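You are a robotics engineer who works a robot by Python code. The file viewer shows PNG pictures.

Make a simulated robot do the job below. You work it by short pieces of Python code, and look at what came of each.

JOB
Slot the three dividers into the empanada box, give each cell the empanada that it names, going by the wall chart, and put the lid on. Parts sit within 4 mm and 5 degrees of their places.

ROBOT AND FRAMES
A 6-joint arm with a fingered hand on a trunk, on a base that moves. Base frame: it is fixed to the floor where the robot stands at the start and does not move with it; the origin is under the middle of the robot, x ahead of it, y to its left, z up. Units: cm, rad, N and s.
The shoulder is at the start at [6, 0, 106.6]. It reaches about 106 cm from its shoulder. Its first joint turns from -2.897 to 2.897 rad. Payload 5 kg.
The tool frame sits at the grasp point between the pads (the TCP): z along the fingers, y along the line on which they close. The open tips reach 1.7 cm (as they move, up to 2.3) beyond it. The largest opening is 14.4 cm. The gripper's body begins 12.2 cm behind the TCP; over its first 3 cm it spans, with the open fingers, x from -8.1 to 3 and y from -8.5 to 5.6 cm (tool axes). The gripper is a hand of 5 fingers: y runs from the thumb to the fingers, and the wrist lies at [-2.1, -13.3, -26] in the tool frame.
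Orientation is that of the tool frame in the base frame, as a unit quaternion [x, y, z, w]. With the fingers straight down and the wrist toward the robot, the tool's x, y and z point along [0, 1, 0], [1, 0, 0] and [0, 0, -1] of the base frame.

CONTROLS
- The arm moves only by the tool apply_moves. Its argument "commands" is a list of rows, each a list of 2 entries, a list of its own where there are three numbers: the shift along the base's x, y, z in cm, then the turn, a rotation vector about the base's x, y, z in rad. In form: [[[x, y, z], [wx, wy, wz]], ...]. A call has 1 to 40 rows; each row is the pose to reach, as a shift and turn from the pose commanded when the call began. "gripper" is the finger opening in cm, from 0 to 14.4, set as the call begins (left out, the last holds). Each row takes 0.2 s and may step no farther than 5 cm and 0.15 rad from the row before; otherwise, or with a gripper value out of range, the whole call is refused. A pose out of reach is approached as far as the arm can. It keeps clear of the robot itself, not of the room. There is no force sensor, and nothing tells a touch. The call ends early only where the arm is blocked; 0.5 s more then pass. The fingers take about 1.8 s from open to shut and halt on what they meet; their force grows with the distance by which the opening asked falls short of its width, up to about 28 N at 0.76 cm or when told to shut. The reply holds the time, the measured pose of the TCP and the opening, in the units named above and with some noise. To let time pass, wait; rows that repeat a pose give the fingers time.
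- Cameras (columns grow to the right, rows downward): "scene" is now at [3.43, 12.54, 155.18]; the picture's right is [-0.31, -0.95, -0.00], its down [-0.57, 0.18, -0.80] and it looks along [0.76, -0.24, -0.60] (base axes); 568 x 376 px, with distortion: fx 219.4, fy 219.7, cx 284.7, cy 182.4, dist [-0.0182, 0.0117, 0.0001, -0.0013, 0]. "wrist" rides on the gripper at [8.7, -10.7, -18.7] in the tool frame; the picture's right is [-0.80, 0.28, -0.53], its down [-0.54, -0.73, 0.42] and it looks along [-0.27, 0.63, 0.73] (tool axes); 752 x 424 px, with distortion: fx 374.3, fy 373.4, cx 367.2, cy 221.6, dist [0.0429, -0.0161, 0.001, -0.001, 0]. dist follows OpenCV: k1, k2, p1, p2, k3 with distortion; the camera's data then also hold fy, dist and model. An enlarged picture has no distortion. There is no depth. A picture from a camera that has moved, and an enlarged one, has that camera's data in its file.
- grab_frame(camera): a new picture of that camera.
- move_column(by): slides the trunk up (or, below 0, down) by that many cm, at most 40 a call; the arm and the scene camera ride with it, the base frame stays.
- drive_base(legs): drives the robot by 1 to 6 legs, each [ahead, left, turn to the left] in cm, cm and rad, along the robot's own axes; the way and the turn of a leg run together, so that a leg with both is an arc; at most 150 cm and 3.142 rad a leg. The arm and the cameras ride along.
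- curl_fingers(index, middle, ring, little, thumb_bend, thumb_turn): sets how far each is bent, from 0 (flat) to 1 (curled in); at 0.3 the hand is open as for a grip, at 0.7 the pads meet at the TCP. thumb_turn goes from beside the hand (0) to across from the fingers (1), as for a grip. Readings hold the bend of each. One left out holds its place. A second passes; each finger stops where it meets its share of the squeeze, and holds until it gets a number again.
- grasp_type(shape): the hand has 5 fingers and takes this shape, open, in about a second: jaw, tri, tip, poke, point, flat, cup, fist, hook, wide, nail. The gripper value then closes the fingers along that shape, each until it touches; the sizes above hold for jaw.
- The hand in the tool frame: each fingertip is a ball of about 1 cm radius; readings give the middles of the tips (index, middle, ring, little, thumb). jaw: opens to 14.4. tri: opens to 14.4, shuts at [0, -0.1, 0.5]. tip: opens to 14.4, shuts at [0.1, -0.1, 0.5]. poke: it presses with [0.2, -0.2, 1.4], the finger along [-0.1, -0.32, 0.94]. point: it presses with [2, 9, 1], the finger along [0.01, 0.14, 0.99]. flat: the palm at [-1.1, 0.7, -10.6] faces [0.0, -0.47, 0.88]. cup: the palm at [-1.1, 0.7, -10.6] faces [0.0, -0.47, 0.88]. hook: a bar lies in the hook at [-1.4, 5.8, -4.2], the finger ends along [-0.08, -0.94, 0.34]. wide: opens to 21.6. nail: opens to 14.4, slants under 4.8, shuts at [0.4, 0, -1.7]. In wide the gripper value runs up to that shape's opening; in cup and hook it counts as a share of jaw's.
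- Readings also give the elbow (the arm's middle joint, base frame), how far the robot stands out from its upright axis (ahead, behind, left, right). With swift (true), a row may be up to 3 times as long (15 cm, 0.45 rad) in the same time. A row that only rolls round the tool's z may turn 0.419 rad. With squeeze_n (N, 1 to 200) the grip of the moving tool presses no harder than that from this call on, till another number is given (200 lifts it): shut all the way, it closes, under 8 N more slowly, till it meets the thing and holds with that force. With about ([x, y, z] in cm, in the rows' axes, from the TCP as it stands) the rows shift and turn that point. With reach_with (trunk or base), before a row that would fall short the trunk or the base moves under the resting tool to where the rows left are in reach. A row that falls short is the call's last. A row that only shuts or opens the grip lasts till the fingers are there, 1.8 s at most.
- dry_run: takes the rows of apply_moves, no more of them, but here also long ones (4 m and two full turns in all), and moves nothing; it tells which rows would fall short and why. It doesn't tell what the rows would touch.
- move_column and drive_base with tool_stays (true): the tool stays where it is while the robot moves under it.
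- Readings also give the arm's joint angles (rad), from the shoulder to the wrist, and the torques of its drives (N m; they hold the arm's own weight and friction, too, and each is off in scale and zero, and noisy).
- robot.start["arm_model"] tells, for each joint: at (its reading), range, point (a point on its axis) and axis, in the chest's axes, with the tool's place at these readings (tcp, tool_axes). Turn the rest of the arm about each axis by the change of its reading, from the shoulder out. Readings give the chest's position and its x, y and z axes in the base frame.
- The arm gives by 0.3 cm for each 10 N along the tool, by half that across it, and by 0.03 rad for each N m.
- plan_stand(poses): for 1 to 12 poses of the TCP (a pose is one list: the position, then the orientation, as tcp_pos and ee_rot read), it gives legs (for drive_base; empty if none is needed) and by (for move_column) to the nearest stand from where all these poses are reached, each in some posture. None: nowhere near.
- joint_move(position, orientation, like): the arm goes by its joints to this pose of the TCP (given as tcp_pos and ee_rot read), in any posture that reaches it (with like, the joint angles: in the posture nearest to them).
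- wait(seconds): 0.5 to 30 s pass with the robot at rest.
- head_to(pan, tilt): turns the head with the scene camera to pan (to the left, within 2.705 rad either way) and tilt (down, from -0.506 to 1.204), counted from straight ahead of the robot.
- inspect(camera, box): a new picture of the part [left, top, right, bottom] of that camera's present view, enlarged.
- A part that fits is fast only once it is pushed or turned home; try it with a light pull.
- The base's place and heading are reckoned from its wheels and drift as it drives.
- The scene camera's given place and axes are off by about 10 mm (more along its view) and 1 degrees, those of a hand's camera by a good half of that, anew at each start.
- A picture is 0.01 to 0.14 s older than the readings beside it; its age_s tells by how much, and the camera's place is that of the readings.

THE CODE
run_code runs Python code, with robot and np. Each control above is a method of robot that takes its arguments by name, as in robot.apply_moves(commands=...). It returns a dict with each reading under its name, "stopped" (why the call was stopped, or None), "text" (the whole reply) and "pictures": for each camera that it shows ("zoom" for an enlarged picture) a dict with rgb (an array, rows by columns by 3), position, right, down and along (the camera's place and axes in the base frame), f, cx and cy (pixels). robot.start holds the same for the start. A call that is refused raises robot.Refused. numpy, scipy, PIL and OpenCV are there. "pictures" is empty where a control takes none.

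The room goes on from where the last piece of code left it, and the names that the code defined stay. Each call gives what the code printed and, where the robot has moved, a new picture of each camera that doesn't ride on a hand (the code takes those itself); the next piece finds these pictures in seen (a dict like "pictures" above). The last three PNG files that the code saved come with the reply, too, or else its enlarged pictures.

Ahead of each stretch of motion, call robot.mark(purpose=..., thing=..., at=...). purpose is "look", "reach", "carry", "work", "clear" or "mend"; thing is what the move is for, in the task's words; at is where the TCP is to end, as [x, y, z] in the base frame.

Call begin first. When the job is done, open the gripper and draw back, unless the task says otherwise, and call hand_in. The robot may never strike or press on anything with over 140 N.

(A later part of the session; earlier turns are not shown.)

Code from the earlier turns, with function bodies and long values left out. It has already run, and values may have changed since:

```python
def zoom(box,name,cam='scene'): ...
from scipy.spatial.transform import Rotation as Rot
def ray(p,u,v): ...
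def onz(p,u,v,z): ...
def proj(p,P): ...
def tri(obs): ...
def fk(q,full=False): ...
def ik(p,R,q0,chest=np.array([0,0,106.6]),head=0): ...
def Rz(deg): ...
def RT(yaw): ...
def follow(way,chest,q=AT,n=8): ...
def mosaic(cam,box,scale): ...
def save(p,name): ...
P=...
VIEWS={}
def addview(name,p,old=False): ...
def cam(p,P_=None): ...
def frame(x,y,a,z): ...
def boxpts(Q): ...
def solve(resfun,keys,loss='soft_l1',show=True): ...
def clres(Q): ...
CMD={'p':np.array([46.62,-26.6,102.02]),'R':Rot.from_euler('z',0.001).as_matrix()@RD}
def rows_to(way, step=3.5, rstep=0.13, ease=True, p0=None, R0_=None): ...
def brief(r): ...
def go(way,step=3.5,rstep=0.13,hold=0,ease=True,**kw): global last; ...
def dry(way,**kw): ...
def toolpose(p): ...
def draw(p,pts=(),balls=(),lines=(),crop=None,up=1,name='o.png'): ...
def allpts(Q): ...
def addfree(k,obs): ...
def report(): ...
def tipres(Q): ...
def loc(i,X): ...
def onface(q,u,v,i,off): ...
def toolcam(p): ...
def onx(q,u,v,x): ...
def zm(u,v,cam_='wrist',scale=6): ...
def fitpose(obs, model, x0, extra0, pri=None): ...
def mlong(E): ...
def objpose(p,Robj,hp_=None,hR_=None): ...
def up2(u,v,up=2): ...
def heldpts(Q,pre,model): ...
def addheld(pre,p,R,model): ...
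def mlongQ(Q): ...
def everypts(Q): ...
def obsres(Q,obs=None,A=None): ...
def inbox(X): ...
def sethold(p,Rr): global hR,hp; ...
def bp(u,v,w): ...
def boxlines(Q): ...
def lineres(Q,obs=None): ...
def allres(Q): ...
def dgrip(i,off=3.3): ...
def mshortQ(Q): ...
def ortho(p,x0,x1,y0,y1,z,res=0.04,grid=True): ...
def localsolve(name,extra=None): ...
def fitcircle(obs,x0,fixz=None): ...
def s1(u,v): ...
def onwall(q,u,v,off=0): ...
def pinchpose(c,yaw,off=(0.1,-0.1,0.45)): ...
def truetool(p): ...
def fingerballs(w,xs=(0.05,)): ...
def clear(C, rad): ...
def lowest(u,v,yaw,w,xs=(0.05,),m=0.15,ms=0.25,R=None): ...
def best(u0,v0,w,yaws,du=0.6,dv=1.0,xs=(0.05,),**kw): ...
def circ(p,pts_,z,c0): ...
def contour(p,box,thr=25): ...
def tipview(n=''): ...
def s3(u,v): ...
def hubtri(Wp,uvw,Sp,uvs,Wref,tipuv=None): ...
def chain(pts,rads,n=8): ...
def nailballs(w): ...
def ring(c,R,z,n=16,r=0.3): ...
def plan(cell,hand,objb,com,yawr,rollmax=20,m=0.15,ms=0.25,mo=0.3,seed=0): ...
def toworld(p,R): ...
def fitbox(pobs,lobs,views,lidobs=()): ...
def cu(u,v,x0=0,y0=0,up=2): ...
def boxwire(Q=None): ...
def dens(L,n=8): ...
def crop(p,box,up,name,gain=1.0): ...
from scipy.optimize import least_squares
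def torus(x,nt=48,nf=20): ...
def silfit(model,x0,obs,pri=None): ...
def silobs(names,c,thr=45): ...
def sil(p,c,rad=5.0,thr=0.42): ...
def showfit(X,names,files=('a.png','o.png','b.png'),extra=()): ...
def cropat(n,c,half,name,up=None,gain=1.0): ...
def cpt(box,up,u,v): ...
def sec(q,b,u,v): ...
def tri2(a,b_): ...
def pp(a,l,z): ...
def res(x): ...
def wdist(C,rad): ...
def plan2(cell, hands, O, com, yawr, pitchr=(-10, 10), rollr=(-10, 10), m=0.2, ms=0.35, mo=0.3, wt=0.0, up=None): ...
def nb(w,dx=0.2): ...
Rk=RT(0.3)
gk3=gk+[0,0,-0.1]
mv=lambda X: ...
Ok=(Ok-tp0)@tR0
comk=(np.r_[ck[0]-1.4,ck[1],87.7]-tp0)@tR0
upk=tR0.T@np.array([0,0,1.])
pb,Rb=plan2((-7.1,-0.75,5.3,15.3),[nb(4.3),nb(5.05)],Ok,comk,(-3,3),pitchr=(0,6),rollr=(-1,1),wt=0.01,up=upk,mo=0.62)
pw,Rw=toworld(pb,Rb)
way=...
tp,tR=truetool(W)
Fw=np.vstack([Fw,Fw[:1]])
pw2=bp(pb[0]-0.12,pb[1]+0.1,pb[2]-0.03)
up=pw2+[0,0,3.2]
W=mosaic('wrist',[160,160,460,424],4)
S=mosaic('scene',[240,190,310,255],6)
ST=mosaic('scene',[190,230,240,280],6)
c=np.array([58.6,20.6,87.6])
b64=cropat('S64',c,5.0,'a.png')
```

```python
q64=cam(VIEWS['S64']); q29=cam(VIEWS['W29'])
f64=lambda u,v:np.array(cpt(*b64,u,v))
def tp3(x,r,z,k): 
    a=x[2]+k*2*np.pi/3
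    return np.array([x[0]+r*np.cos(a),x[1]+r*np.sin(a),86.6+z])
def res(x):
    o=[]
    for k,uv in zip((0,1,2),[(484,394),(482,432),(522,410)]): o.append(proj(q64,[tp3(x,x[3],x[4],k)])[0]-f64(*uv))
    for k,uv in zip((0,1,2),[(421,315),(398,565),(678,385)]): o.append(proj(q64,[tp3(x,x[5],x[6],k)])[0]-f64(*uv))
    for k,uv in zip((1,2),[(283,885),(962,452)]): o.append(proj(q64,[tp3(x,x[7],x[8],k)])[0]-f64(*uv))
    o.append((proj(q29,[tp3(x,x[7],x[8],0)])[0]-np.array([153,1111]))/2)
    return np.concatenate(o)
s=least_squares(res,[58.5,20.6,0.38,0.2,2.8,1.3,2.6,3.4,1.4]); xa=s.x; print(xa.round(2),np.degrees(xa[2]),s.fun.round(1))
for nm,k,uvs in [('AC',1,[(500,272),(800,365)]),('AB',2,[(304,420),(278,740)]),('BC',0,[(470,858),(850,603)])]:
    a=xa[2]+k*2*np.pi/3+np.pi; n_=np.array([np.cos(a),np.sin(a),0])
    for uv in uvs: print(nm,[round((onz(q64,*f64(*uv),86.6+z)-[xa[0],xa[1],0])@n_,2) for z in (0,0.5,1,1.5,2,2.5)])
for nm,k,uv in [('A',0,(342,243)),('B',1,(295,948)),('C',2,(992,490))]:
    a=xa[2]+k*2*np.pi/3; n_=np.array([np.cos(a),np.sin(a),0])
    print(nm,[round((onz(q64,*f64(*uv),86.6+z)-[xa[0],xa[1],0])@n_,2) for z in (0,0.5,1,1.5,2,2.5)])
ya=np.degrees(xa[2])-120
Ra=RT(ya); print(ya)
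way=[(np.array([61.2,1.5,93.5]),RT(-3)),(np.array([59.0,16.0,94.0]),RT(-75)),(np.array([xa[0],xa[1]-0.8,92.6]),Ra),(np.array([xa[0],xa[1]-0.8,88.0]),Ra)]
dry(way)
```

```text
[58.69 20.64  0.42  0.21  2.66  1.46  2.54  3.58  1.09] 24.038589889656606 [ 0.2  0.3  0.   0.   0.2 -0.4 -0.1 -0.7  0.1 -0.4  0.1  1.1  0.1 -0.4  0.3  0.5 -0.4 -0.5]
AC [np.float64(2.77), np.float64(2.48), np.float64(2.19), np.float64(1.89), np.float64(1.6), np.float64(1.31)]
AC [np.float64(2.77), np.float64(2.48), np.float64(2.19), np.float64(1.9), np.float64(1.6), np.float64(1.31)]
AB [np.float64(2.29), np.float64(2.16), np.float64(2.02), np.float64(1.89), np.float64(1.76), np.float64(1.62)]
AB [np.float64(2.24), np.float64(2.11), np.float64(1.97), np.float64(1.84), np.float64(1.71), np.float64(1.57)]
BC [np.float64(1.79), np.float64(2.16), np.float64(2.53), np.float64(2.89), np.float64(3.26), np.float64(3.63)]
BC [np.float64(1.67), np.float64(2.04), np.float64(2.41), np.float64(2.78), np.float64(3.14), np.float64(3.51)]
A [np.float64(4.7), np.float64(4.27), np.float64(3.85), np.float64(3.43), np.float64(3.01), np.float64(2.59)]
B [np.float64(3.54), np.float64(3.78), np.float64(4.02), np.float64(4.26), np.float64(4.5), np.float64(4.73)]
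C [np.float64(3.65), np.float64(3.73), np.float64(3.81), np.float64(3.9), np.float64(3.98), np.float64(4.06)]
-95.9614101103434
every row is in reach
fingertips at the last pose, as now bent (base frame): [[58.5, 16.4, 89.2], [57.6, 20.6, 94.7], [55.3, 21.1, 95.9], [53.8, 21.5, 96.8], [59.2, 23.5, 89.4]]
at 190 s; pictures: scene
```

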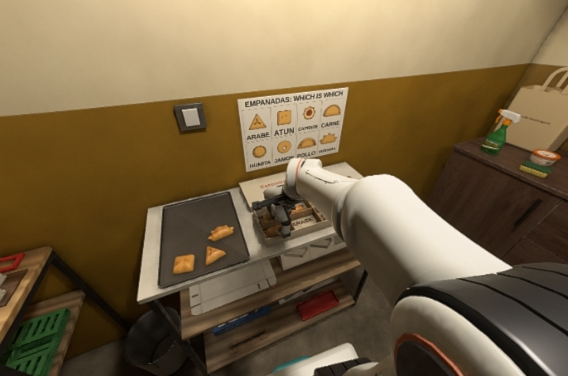

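```python
dC=np.array([np.cos(np.radians(ya)),np.sin(np.radians(ya)),0]); ca=np.array([xa[0],xa[1],86.6])
ga=ca+dC*0.5+[0,0,1.45]
robot.mark(purpose="reach",thing="arabe empanada",at=[float(x) for x in ga])
p0=CMD['p'].copy()
way=[(p0+[0,0.3,1.8],CMD['R'],1.0),(np.array([60.2,9.0,93.6]),RT(-40)),(np.array([ga[0],ga[1],92.5]),Ra)]
r=go(way,step=3.5,rstep=0.145)
r=robot.grasp_type(shape='tri'); last=r
print(r['gripper_width'],r['fingertips'],r['time_s'])
W=mosaic('wrist',[120,160,460,424],3); addview('W65',W)
def triring(d,z,ch=3.75):
    out=[]
    for k in range(3):
        a=xa[2]+k*2*np.pi/3; e=np.array([np.cos(a),np.sin(a),0]); t=np.array([-e[1],e[0],0]); rr=ch*d/2.02; h=(2*d-rr)*np.tan(np.pi/6)
        out+= [ca+e*rr-t*h+[0,0,z],ca+e*rr+t*h+[0,0,z]]
    return np.array(out+out[:1])
TR=[triring(2.02,0.75)]+[np.array([tp3(xa,xa[3],xa[4],k),tp3(xa,xa[5],xa[6],k),tp3(xa,xa[7],xa[8],k)]) for k in range(3)]
draw(W,lines=TR,name='a.png')
```

```text
t 194.3 stop None tcp [58.49, 20.13, 92.4] cmd [58.64 20.14 92.5 ] rot err [-0.002, -0.002, 0.004] w 5.1 
  q [-0.67, 0.291, 0.0, 1.642, -1.147, 2.068, 1.703] tau [0.84, -23.57, 1.01, -14.35, -1.35, 0.15, 0.21] chest [9.96, 0.19, 96.57] 
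  tips [[0.05, 3.54, -1.32], [-1.23, -0.64, -6.61], [-3.45, -0.97, -7.85], [-5.05, -1.05, -8.83], [0.08, -3.73, -1.57]] bend [0.64, 0.93, 0.95, 0.96, 0.47, 1.0]
13.1 [[1.11, 7.75, 0.54], [-1.33, 7.31, 0.41], [-3.45, -0.97, -7.85], [-5.05, -1.05, -8.83], [0.14, -8.19, 0.3]] 195.2
at 196 s; pictures: scene, a.png
```

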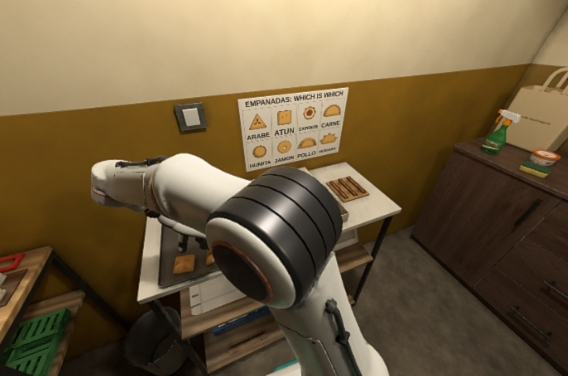

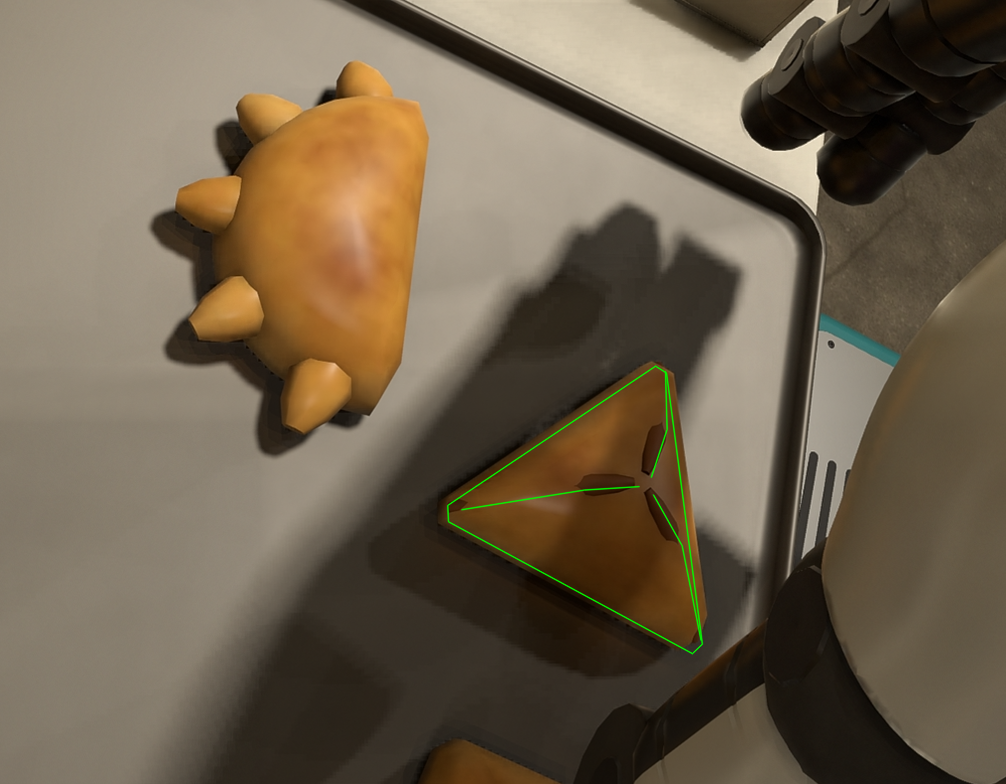

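```python
r=go([(np.array([ga[0],ga[1],91.4]),Ra,0.25),(np.array([ga[0],ga[1],89.6]),Ra,0.9)],gripper=6.1,squeeze_n=200,ease=False,hold=1)
W=mosaic('wrist',[200,200,440,424],4); addview('W66',W)
draw(W,lines=TR,name='a.png')
S=mosaic('scene',[180,225,240,280],6); addview('S66',S); draw(S,lines=TR,name='o.png',up=3)
tp,tR=truetool(W); tips=np.array(r['fingertips'])[[0,1,4]]@tR.T+tp
eC=np.array([-dC[1],dC[0],0])
print('tips along C, lateral, z',[np.round([(t-ca)@dC,(t-ca)@eC,t[2]-86.6],2) for t in tips])
```

```text
t 200.0 stop None tcp [58.53, 20.04, 89.62] cmd [58.64 20.14 89.6 ] rot err [-0.002, 0.0, 0.004] w 5.98 
  q [-0.67, 0.316, 0.0, 1.679, -1.101, 1.986, 1.773] tau [0.56, -24.17, 1.08, -14.21, -1.35, 0.27, 0.19] chest [9.96, 0.19, 96.57] 
  tips [[1.2, 3.96, 0.54], [-1.26, 4.01, 0.56], [-3.52, -0.99, -7.78], [-5.19, -1.11, -8.71], [-0.06, -4.26, 0.43]] bend [0.53, 0.53, 0.95, 0.96, 0.53, 1.0]
tips along C, lateral, z [array([4.76, 1.48, 2.48]), array([ 4.83, -0.98,  2.46]), array([-3.45,  0.15,  2.56])]
at 200 s; pictures: scene, a.png, o.png
```

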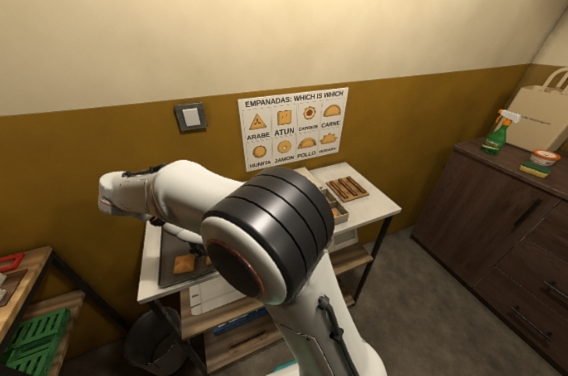

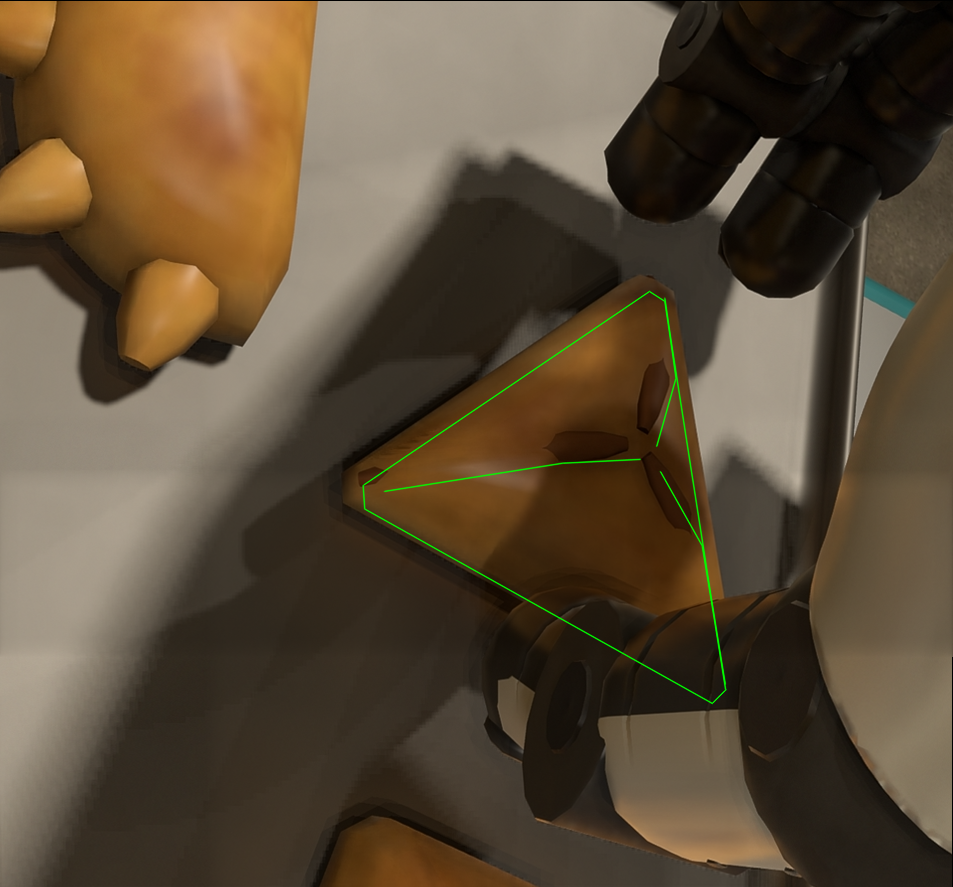

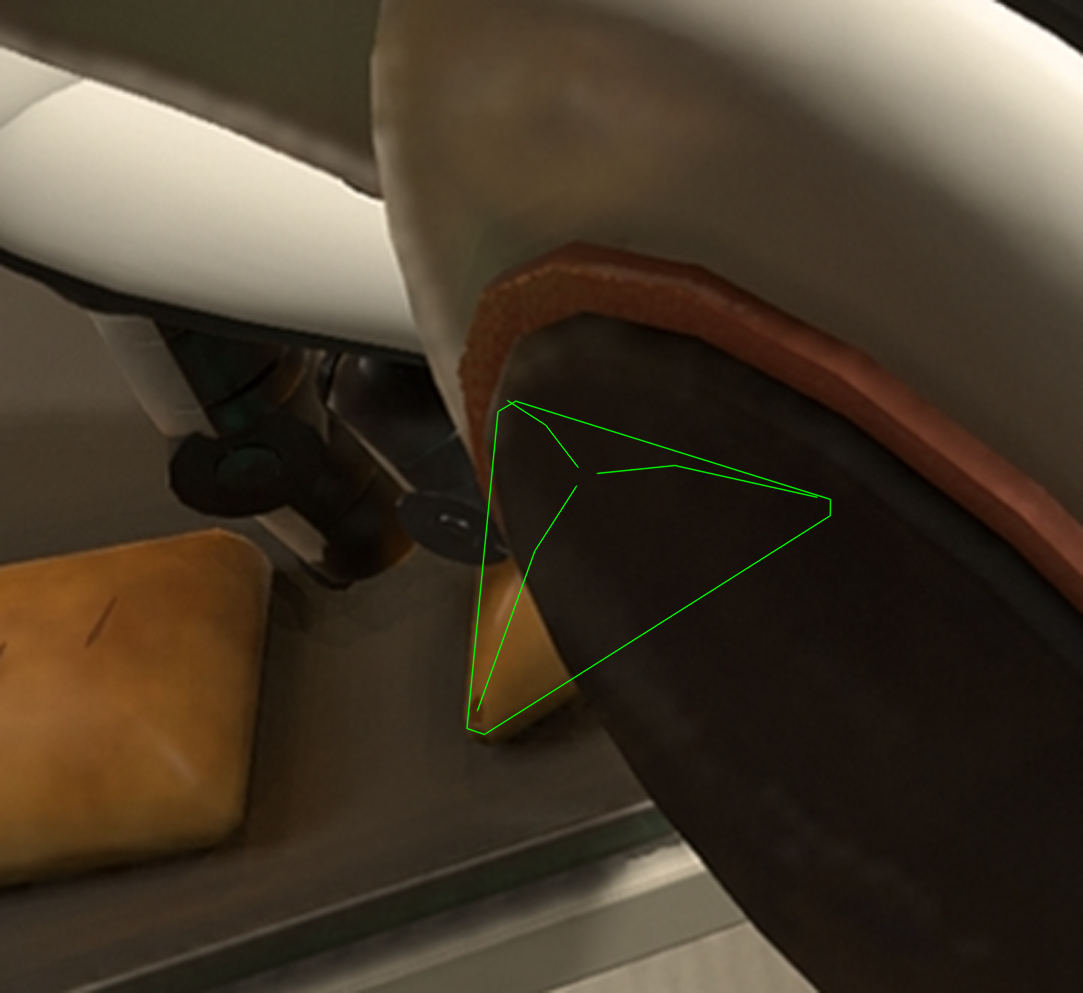

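```python
ga=np.array([ga[0],ga[1],88.08])
r=go([(ga+[0,0,0.5],Ra,0.6),(ga,Ra,0.3)],ease=False)
r=go([(ga,Ra,0.3)],gripper=3.9,squeeze_n=8,hold=3)
W=mosaic('wrist',[200,200,440,424],4); addview('W67',W)
draw(W,lines=TR,name='a.png')
tp,tR=truetool(W); tips=np.array(r['fingertips'])[[0,1,4]]@tR.T+tp
print('tips along C, lateral, z',[np.round([(t-ca)@dC,(t-ca)@eC,t[2]-86.6],2) for t in tips])
```

```text
t 200.9 stop None tcp [58.65, 20.12, 88.19] cmd [58.64 20.14 88.08] rot err [-0.002, -0.002, 0.004] w 6.04 
  q [-0.672, 0.333, 0.0, 1.695, -1.079, 1.944, 1.81] tau [-0.19, -21.8, 1.41, -12.2, -0.45, 0.41, 0.13] chest [9.95, 0.18, 96.58] 
  tips [[1.2, 3.96, 0.54], [-1.26, 4.01, 0.56], [-3.52, -0.99, -7.78], [-5.19, -1.11, -8.71], [-0.02, -4.06, 0.46]] bend [0.53, 0.53, 0.95, 0.96, 0.53, 1.0]
t 202.2 stop None tcp [58.62, 20.15, 88.16] cmd [58.64 20.14 88.08] rot err [-0.0, -0.004, 0.004] w 4.39 
  q [-0.672, 0.332, 0.0, 1.696, -1.077, 1.941, 1.813] tau [1.16, -22.25, 1.75, -12.46, -0.73, 0.27, 0.15] chest [9.95, 0.18, 96.57] 
  tips [[1.24, 3.23, 0.47], [-1.23, 3.09, 0.53], [-3.5, -0.98, -8.95], [-5.1, -0.85, -9.69], [-0.05, -2.98, 0.42]] bend [0.58, 0.59, 1.0, 1.0, 0.58, 1.0]
tips along C, lateral, z [array([3.78, 1.43, 1.17]), array([ 3.66, -1.04,  1.1 ]), array([-2.42,  0.09,  1.21])]
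at 202 s; pictures: scene, a.png
```

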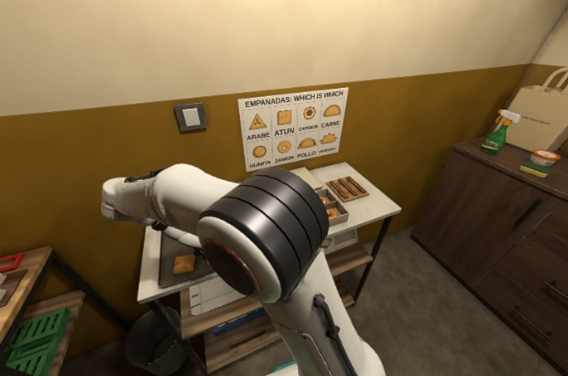

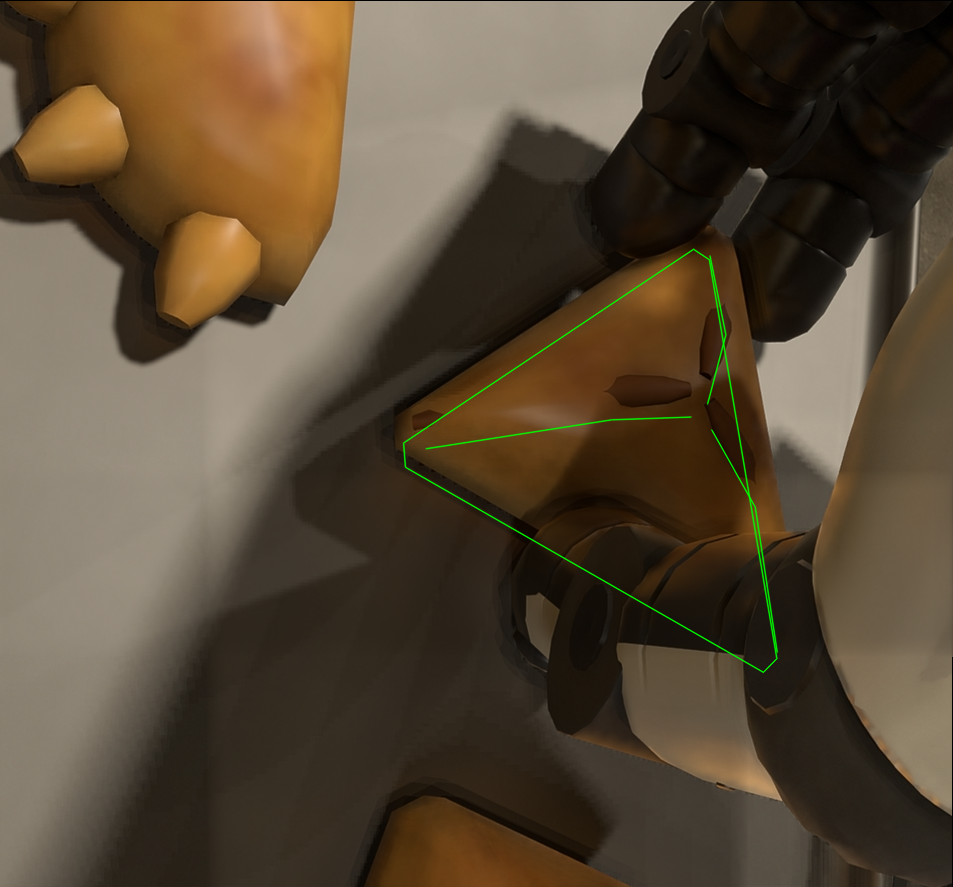

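```python
robot.mark(purpose="carry",thing="arabe empanada",at=[float(x) for x in bp(-3.9,0,4.5)])
tp0,tR0=truetool(W)
r=go([(ga+[0,0,0.9],Ra,0.35),(ga+[0,0,3.4],Ra,0.8)])
W=mosaic('wrist',[200,200,440,424],4); addview('W68',W)
tp,tR=truetool(W)
mv=lambda X:((X+dC*0.4+eC*0.15-tp0)@tR0)@tR.T+tp
draw(W,lines=[mv(L) for L in TR],name='a.png')
```

```text
t 204.0 stop None tcp [58.76, 20.03, 91.56] cmd [58.64 20.14 91.48] rot err [-0.002, -0.002, 0.004] w 4.14 
  q [-0.668, 0.297, 0.0, 1.656, -1.131, 2.039, 1.726] tau [-0.35, -22.91, 1.44, -14.91, -1.48, 0.32, 0.21] chest [9.95, 0.18, 96.57] 
  tips [[1.16, 3.02, 0.56], [-1.33, 3.0, 0.49], [-3.55, -0.62, -9.33], [-5.24, -0.73, -10.03], [-0.05, -2.98, 0.42]] bend [0.58, 0.59, 1.0, 1.0, 0.59, 1.0]
at 204 s; pictures: scene, a.png
```

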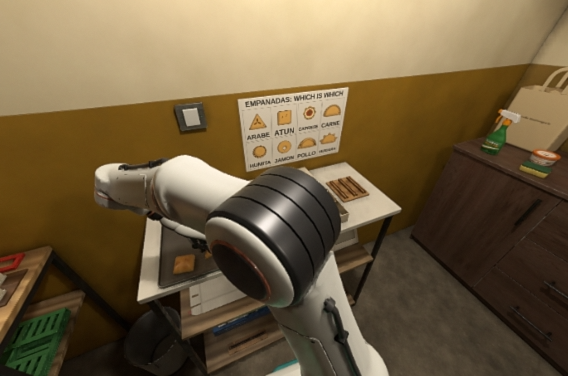

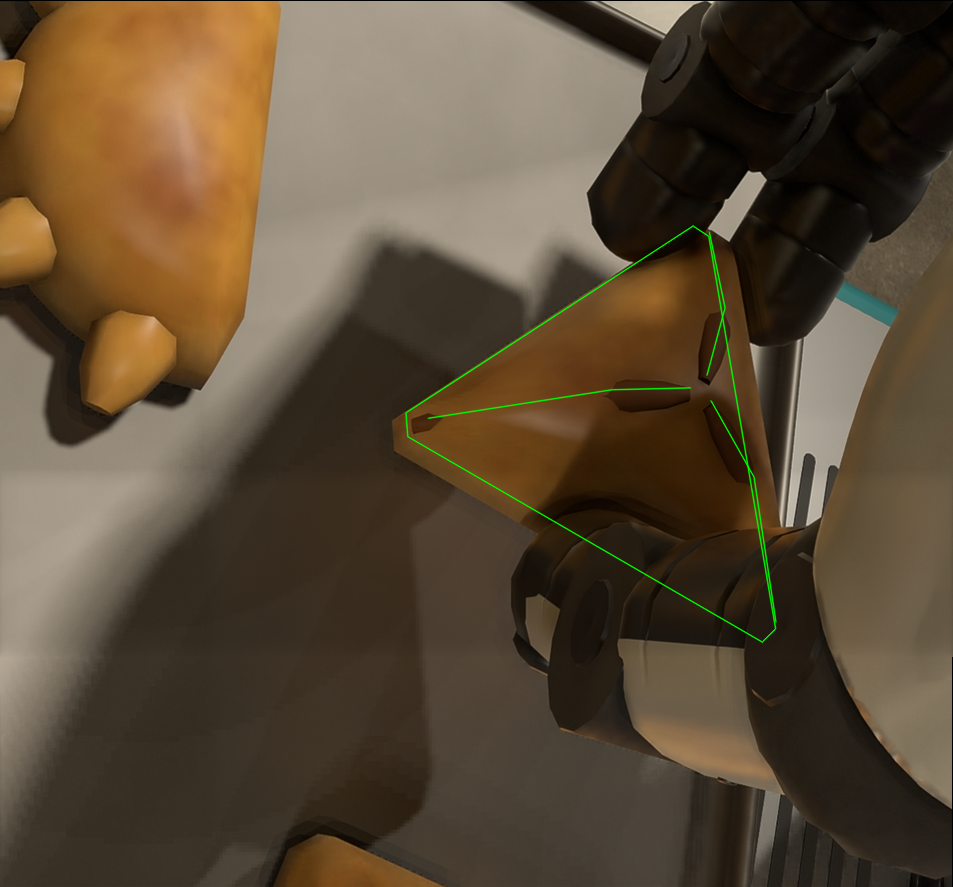

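```python
Oa=np.vstack([triring(2.1,0.1,3.72),triring(2.1,1.2,3.72)])
Oa=(Oa+dC*0.33+eC*0.1-tp0)@tR0+[0,0,0.05]; coma=(ca+dC*0.33+eC*0.1+[0,0,1.0]-tp0)@tR0
print(Oa.min(0),Oa.max(0),coma)
cellA=(-7.6,-0.22,-5.0,5.0); upa=tR0.T@np.array([0,0,1.])
hs=[fingerballs(4.1,(1.2,-1.26)),fingerballs(5.0,(1.2,-1.26))]
for yr in [(-125,-105),(-105,-75),(-75,-62),(-62,-45)]:
    pb,Rb=plan2(cellA,hs,Oa,coma,yr,pitchr=(-8,8),rollr=(-5,5),wt=0.01,up=upa,mo=0.4)
```

```text
[-3.49 -2.36  0.48] [3.4  3.64 1.59] [-0.06 -0.23  0.63]
com [-4.45  0.21  4.26] yaw,pitch,roll [-109.8   -8.    -5. ] tcp [-4.38  0.04  4.92] 
 clear [9.09 0.2  9.44 9.47 1.94 0.54 0.66] obj [-7.2  -3.56  2.75] [-0.62  3.31  4.97] tilt 9.4
com [-3.46  0.02  3.83] yaw,pitch,roll [-75.   -7.5  -1.9] tcp [-3.35 -0.1   4.49] 
 clear [7.64 2.2  9.26 9.26 0.23 0.35 0.35] obj [-7.24 -3.87  2.51] [-0.58  2.86  4.49] tilt 7.7
com [-3.37  0.08  3.98] yaw,pitch,roll [-69.2  -8.    5. ] tcp [-3.32 -0.05  4.64] 
 clear [7.55 1.81 9.47 9.26 0.2  0.46 0.41] obj [-7.2  -3.69  2.47] [-0.62  3.18  4.68] tilt 9.4
com [-3.26 -0.04  4.2 ] yaw,pitch,roll [-62.  -8.   5.] tcp [-3.19 -0.16  4.86] 
 clear [7.04 1.56 9.92 9.35 0.2  0.84 0.48] obj [-7.12 -3.62  2.69] [-0.87  3.33  4.89] tilt 9.4
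at 204 s; pictures: none, as the robot has not moved
```

```python
pb,Rb=plan2(cellA,hs,Oa,coma,(-76,-68),pitchr=(-5,0),rollr=(-2,2),wt=0.01,up=upa,mo=0.42,m=0.25,ms=0.5)
pw,Rw=toworld(pb,Rb); print(pw)
robot.mark(purpose="carry",thing="arabe empanada",at=[float(x) for x in pw])
way=[(ga+[0.3,-2.0,5.9],Ra,1.8),(np.array([61.0,4.0,94.8]),RT(-82),3.2),(pw+[0,1.5,3.2],Rw,3.0),(pw+[0,0,2.0],Rw,1.0)]
dry(way)
r=go(way,gripper=3.4,squeeze_n=8)
W=mosaic('wrist',[160,160,460,424],4); addview('W69',W)
S=mosaic('scene',[265,180,335,245],6); addview('S69',S)
tp,tR=truetool(W)
Fw=Oa[:7]@tR.T+tp
draw(W,lines=dens(boxwire())+[Fw],name='a.png'); draw(S,lines=dens(boxwire())+[Fw],name='o.png',up=2)
print(np.round(inbox(tp),2),pb)
```

```text
com [-3.34  0.3   4.35] yaw,pitch,roll [-69.5  -5.    2. ] tcp [-3.24  0.15  5.  ] 
 clear [7.37 2.09 9.49 9.38 0.25 0.57 0.71] obj [-7.18 -3.45  3.11] [-0.64  3.39  4.84] tilt 5.3
[ 63.04 -10.82  91.48]
every row is in reach
fingertips at the last pose, as now bent (base frame): [[65.5, -13.1, 93.2], [63.2, -14.1, 93.1], [58.9, -11.2, 102.5], [57.3, -11.7, 103.1], [61.8, -8.1, 92.8]]
t 207.5 stop None tcp [63.0, -10.95, 93.45] cmd [ 63.04 -10.82  93.48] rot err [-0.0, -0.003, 0.002] w 4.11 
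  q [-0.045, -0.133, 0.0, 2.149, -1.141, 1.121, 1.325] tau [0.25, -15.58, 1.11, -17.03, -1.98, -0.71, 0.32] chest [9.78, 0.12, 96.57] 
  tips [[1.16, 3.02, 0.56], [-1.33, 3.0, 0.49], [-3.55, -0.62, -9.33], [-5.24, -0.73, -10.03], [-0.05, -2.98, 0.42]] bend [0.59, 0.59, 1.0, 1.0, 0.59, 1.0]
[-3.04 -0.14  7.01] [-3.24  0.15  5.  ]
at 208 s; pictures: scene, a.png, o.png
```

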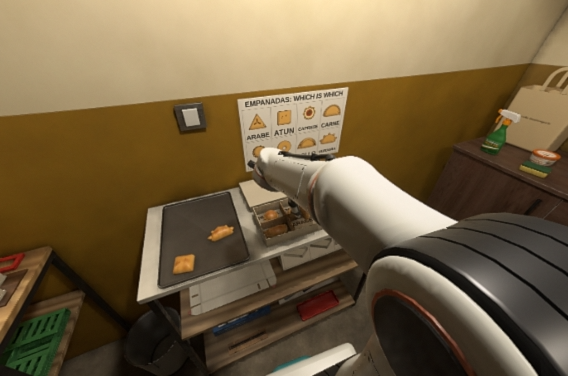

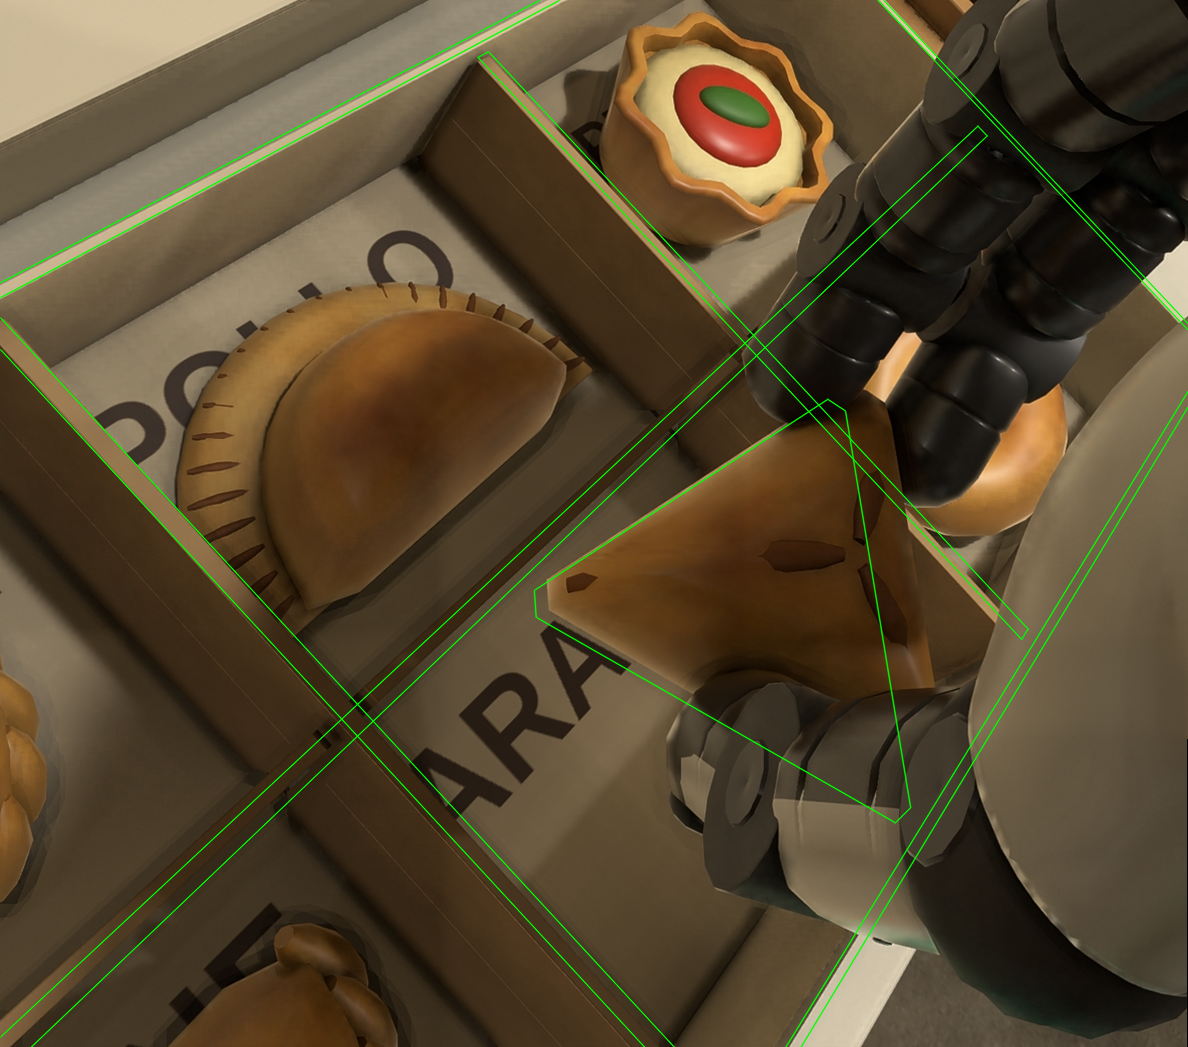

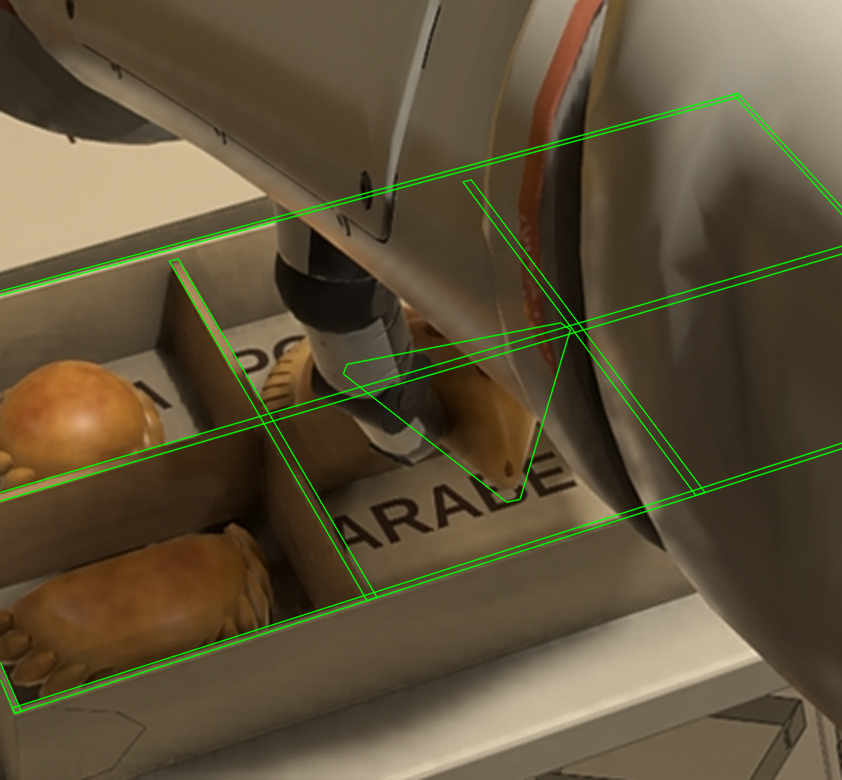

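```python
pw2=bp(pb[0]-0.12,pb[1]+0.18,pb[2]-0.1)
robot.mark(purpose="carry",thing="arabe empanada",at=[float(x) for x in pw2])
r=go([(pw2+[0,0,0.7],Rw,0.8),(pw2,Rw,0.4)])
W=mosaic('wrist',[160,160,460,424],4); addview('W70',W)
S=mosaic('scene',[265,180,335,245],6); addview('S70',S)
tp,tR=truetool(W)
Fw=Oa[:7]@tR.T+tp
draw(W,lines=dens(boxwire())+[Fw],name='a.png'); draw(S,lines=dens(boxwire())+[Fw],name='o.png',up=2)
print(np.round(inbox(tp),2),pb,np.round([inbox(x) for x in Fw],2))
Rz_=Rot.from_euler('z',P['ba']).as_matrix()
for h in hs: print(wdist(h[0]@(Rz_.T@tR).T+inbox(tp),h[1]).round(2))
```

```text
t 208.9 stop None tcp [63.0, -10.67, 91.25] cmd [ 62.9  -10.65  91.38] rot err [-0.0, -0.003, 0.002] w 4.14 
  q [-0.051, -0.112, 0.0, 2.183, -1.161, 1.08, 1.396] tau [0.54, -15.64, 1.24, -16.62, -1.82, -0.66, 0.25] chest [9.78, 0.12, 96.57] 
  tips [[1.16, 3.02, 0.56], [-1.33, 3.0, 0.49], [-3.55, -0.62, -9.33], [-5.24, -0.73, -10.03], [-0.05, -2.98, 0.42]] bend [0.59, 0.59, 1.0, 1.0, 0.59, 1.0]
[-3.24  0.25  4.69] [-3.24  0.15  5.  ] [[-0.63  3.17  3.06]
 [-0.93  3.41  3.02]
 [-7.03  1.18  2.78]
 [-7.1   0.8   2.8 ]
 [-2.14 -3.36  3.43]
 [-1.77 -3.22  3.44]
 [-0.63  3.17  3.06]]
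[7.34 2.16 9.69 9.57 0.08 0.69 0.96]
[7.27 2.01 9.31 9.33 0.   0.32 0.65]
at 209 s; pictures: scene, a.png, o.png
```

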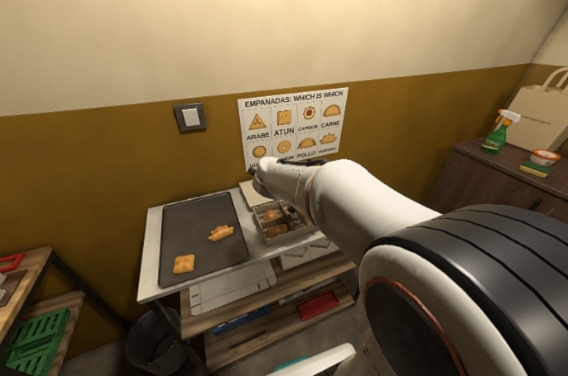

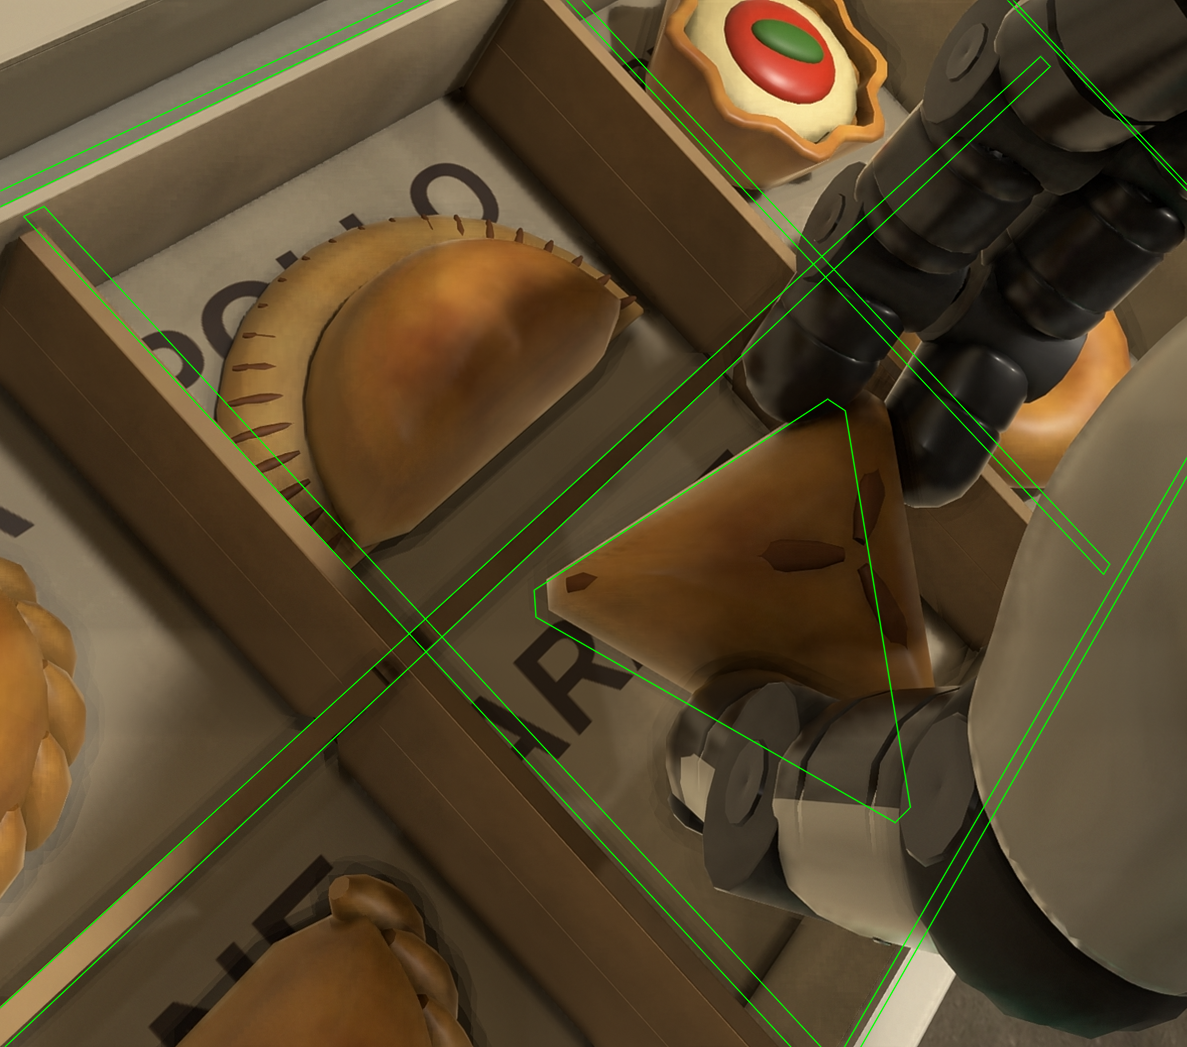

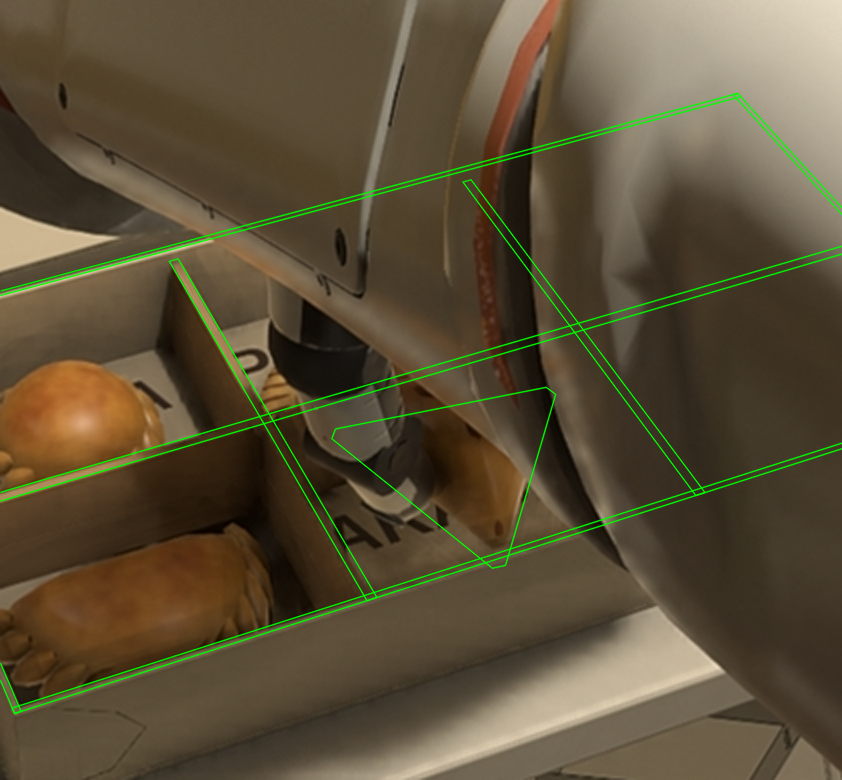

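```python
up=pw2+[0,0,3.6]
robot.mark(purpose="clear",thing="arabe empanada",at=[float(x) for x in up])
r=go([(pw2+[0,0,0.05],Rw,0.3)],hold=1,gripper=5.1)
r=go([(pw2+[0,0,1.0],Rw,0.8),(up,Rw,1.8)])
W=mosaic('wrist',[0,100,460,424],3); addview('W71',W)
draw(W,lines=dens(boxwire()),name='a.png')
S=mosaic('scene',[225,150,375,260],6); addview('S71',S)
draw(S,name='o.png')
```

```text
t 210.2 stop None tcp [62.92, -10.7, 91.3] cmd [ 62.9  -10.65  91.43] rot err [-0.0, -0.003, 0.002] w 5.31 
  q [-0.052, -0.113, 0.0, 2.183, -1.159, 1.082, 1.395] tau [0.88, -15.48, 1.29, -16.41, -1.86, -0.57, 0.24] chest [9.78, 0.12, 96.57] 
  tips [[1.22, 3.54, 0.5], [-1.21, 3.66, 0.51], [-3.54, -0.96, -7.94], [-5.16, -1.04, -8.86], [0.06, -3.66, 0.3]] bend [0.56, 0.56, 0.95, 0.97, 0.55, 1.0]
t 211.5 stop None tcp [62.97, -10.62, 94.95] cmd [ 62.9  -10.65  94.98] rot err [-0.0, -0.003, 0.002] w 5.31 
  q [-0.056, -0.154, 0.0, 2.129, -1.134, 1.161, 1.286] tau [0.93, -14.93, 1.39, -17.04, -1.8, -0.77, 0.21] chest [9.77, 0.12, 96.57] 
  tips [[1.22, 3.54, 0.5], [-1.21, 3.66, 0.51], [-3.45, -0.97, -7.79], [-5.1, -1.19, -8.81], [0.06, -3.66, 0.3]] bend [0.56, 0.56, 0.95, 0.96, 0.55, 1.0]
at 212 s; pictures: scene, a.png, o.png
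```

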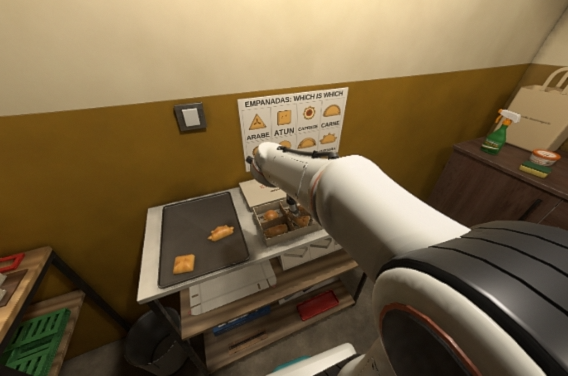

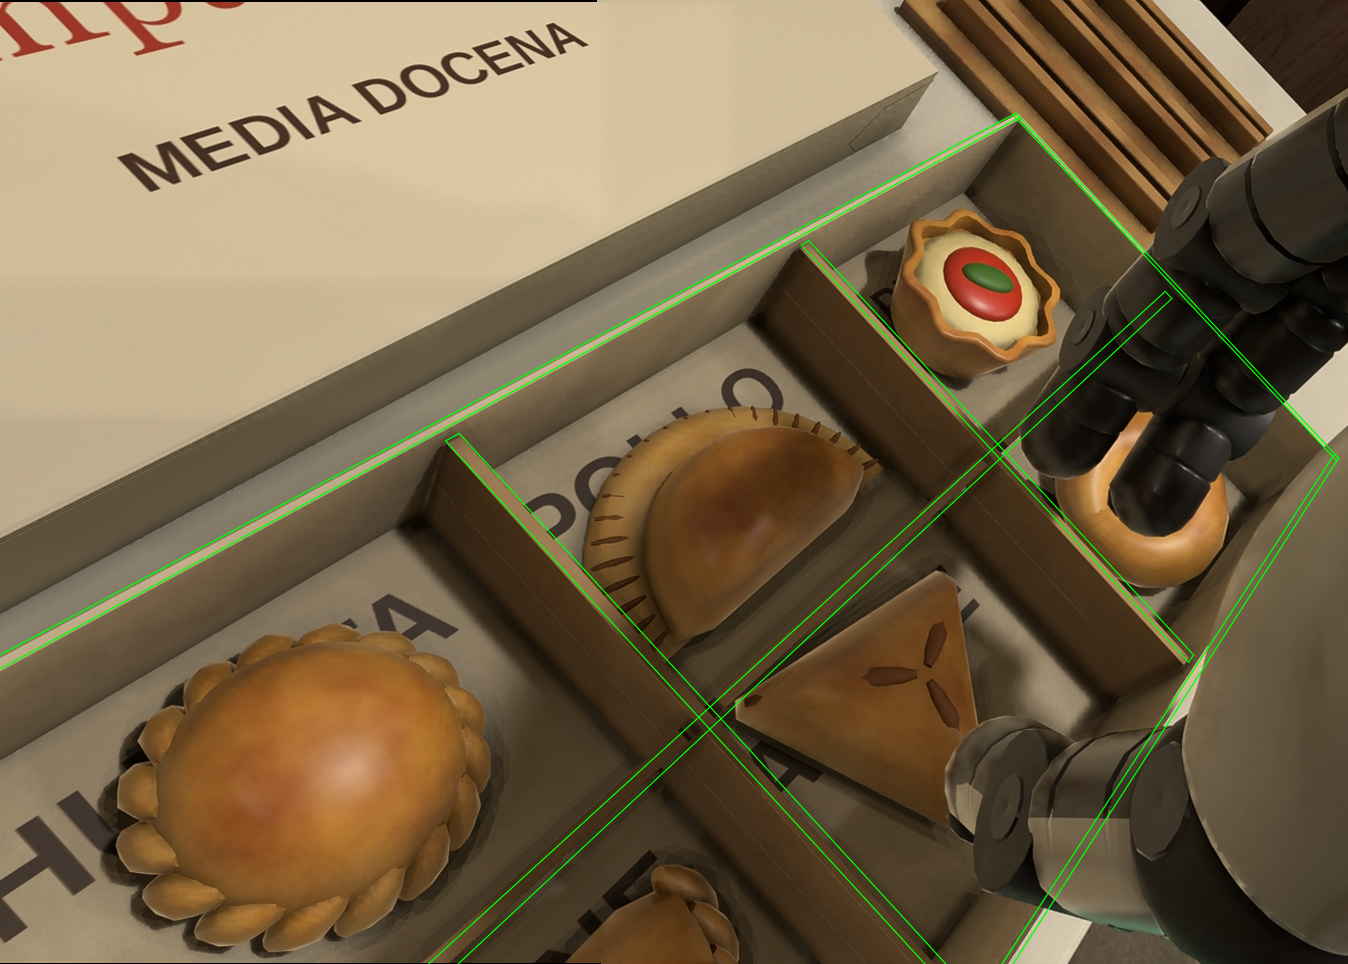

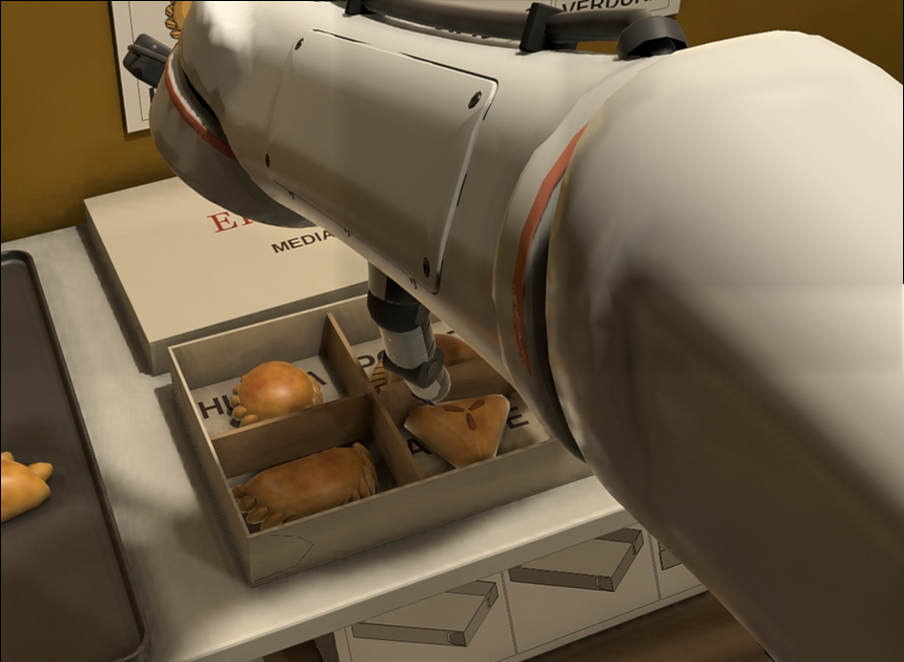

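```python
for n in ['S0','S1','S2','S7']:
    p=VIEWS[n]; q=cam(p); print(n,p['rgb'].shape,proj(q,[[92,3,112],[96,-41,93]]).round())
C=mosaic('scene',[230,80,355,180],6); save(C,'a.png')
best_=None
save(VIEWS['S1'],'o.png')
```

```text
S0 (844, 1448, 3) [[ 573.  -68.]
 [1068.   36.]]
S1 (996, 1690, 3) [[ 690. -145.]
 [1246.   -9.]]
S2 (633, 576, 3) [[-454.  127.]
 [ 102.  262.]]
S7 (541, 752, 3) [[  27. -206.]
 [ 583.  -71.]]
at 212 s; pictures: a.png, o.png
```

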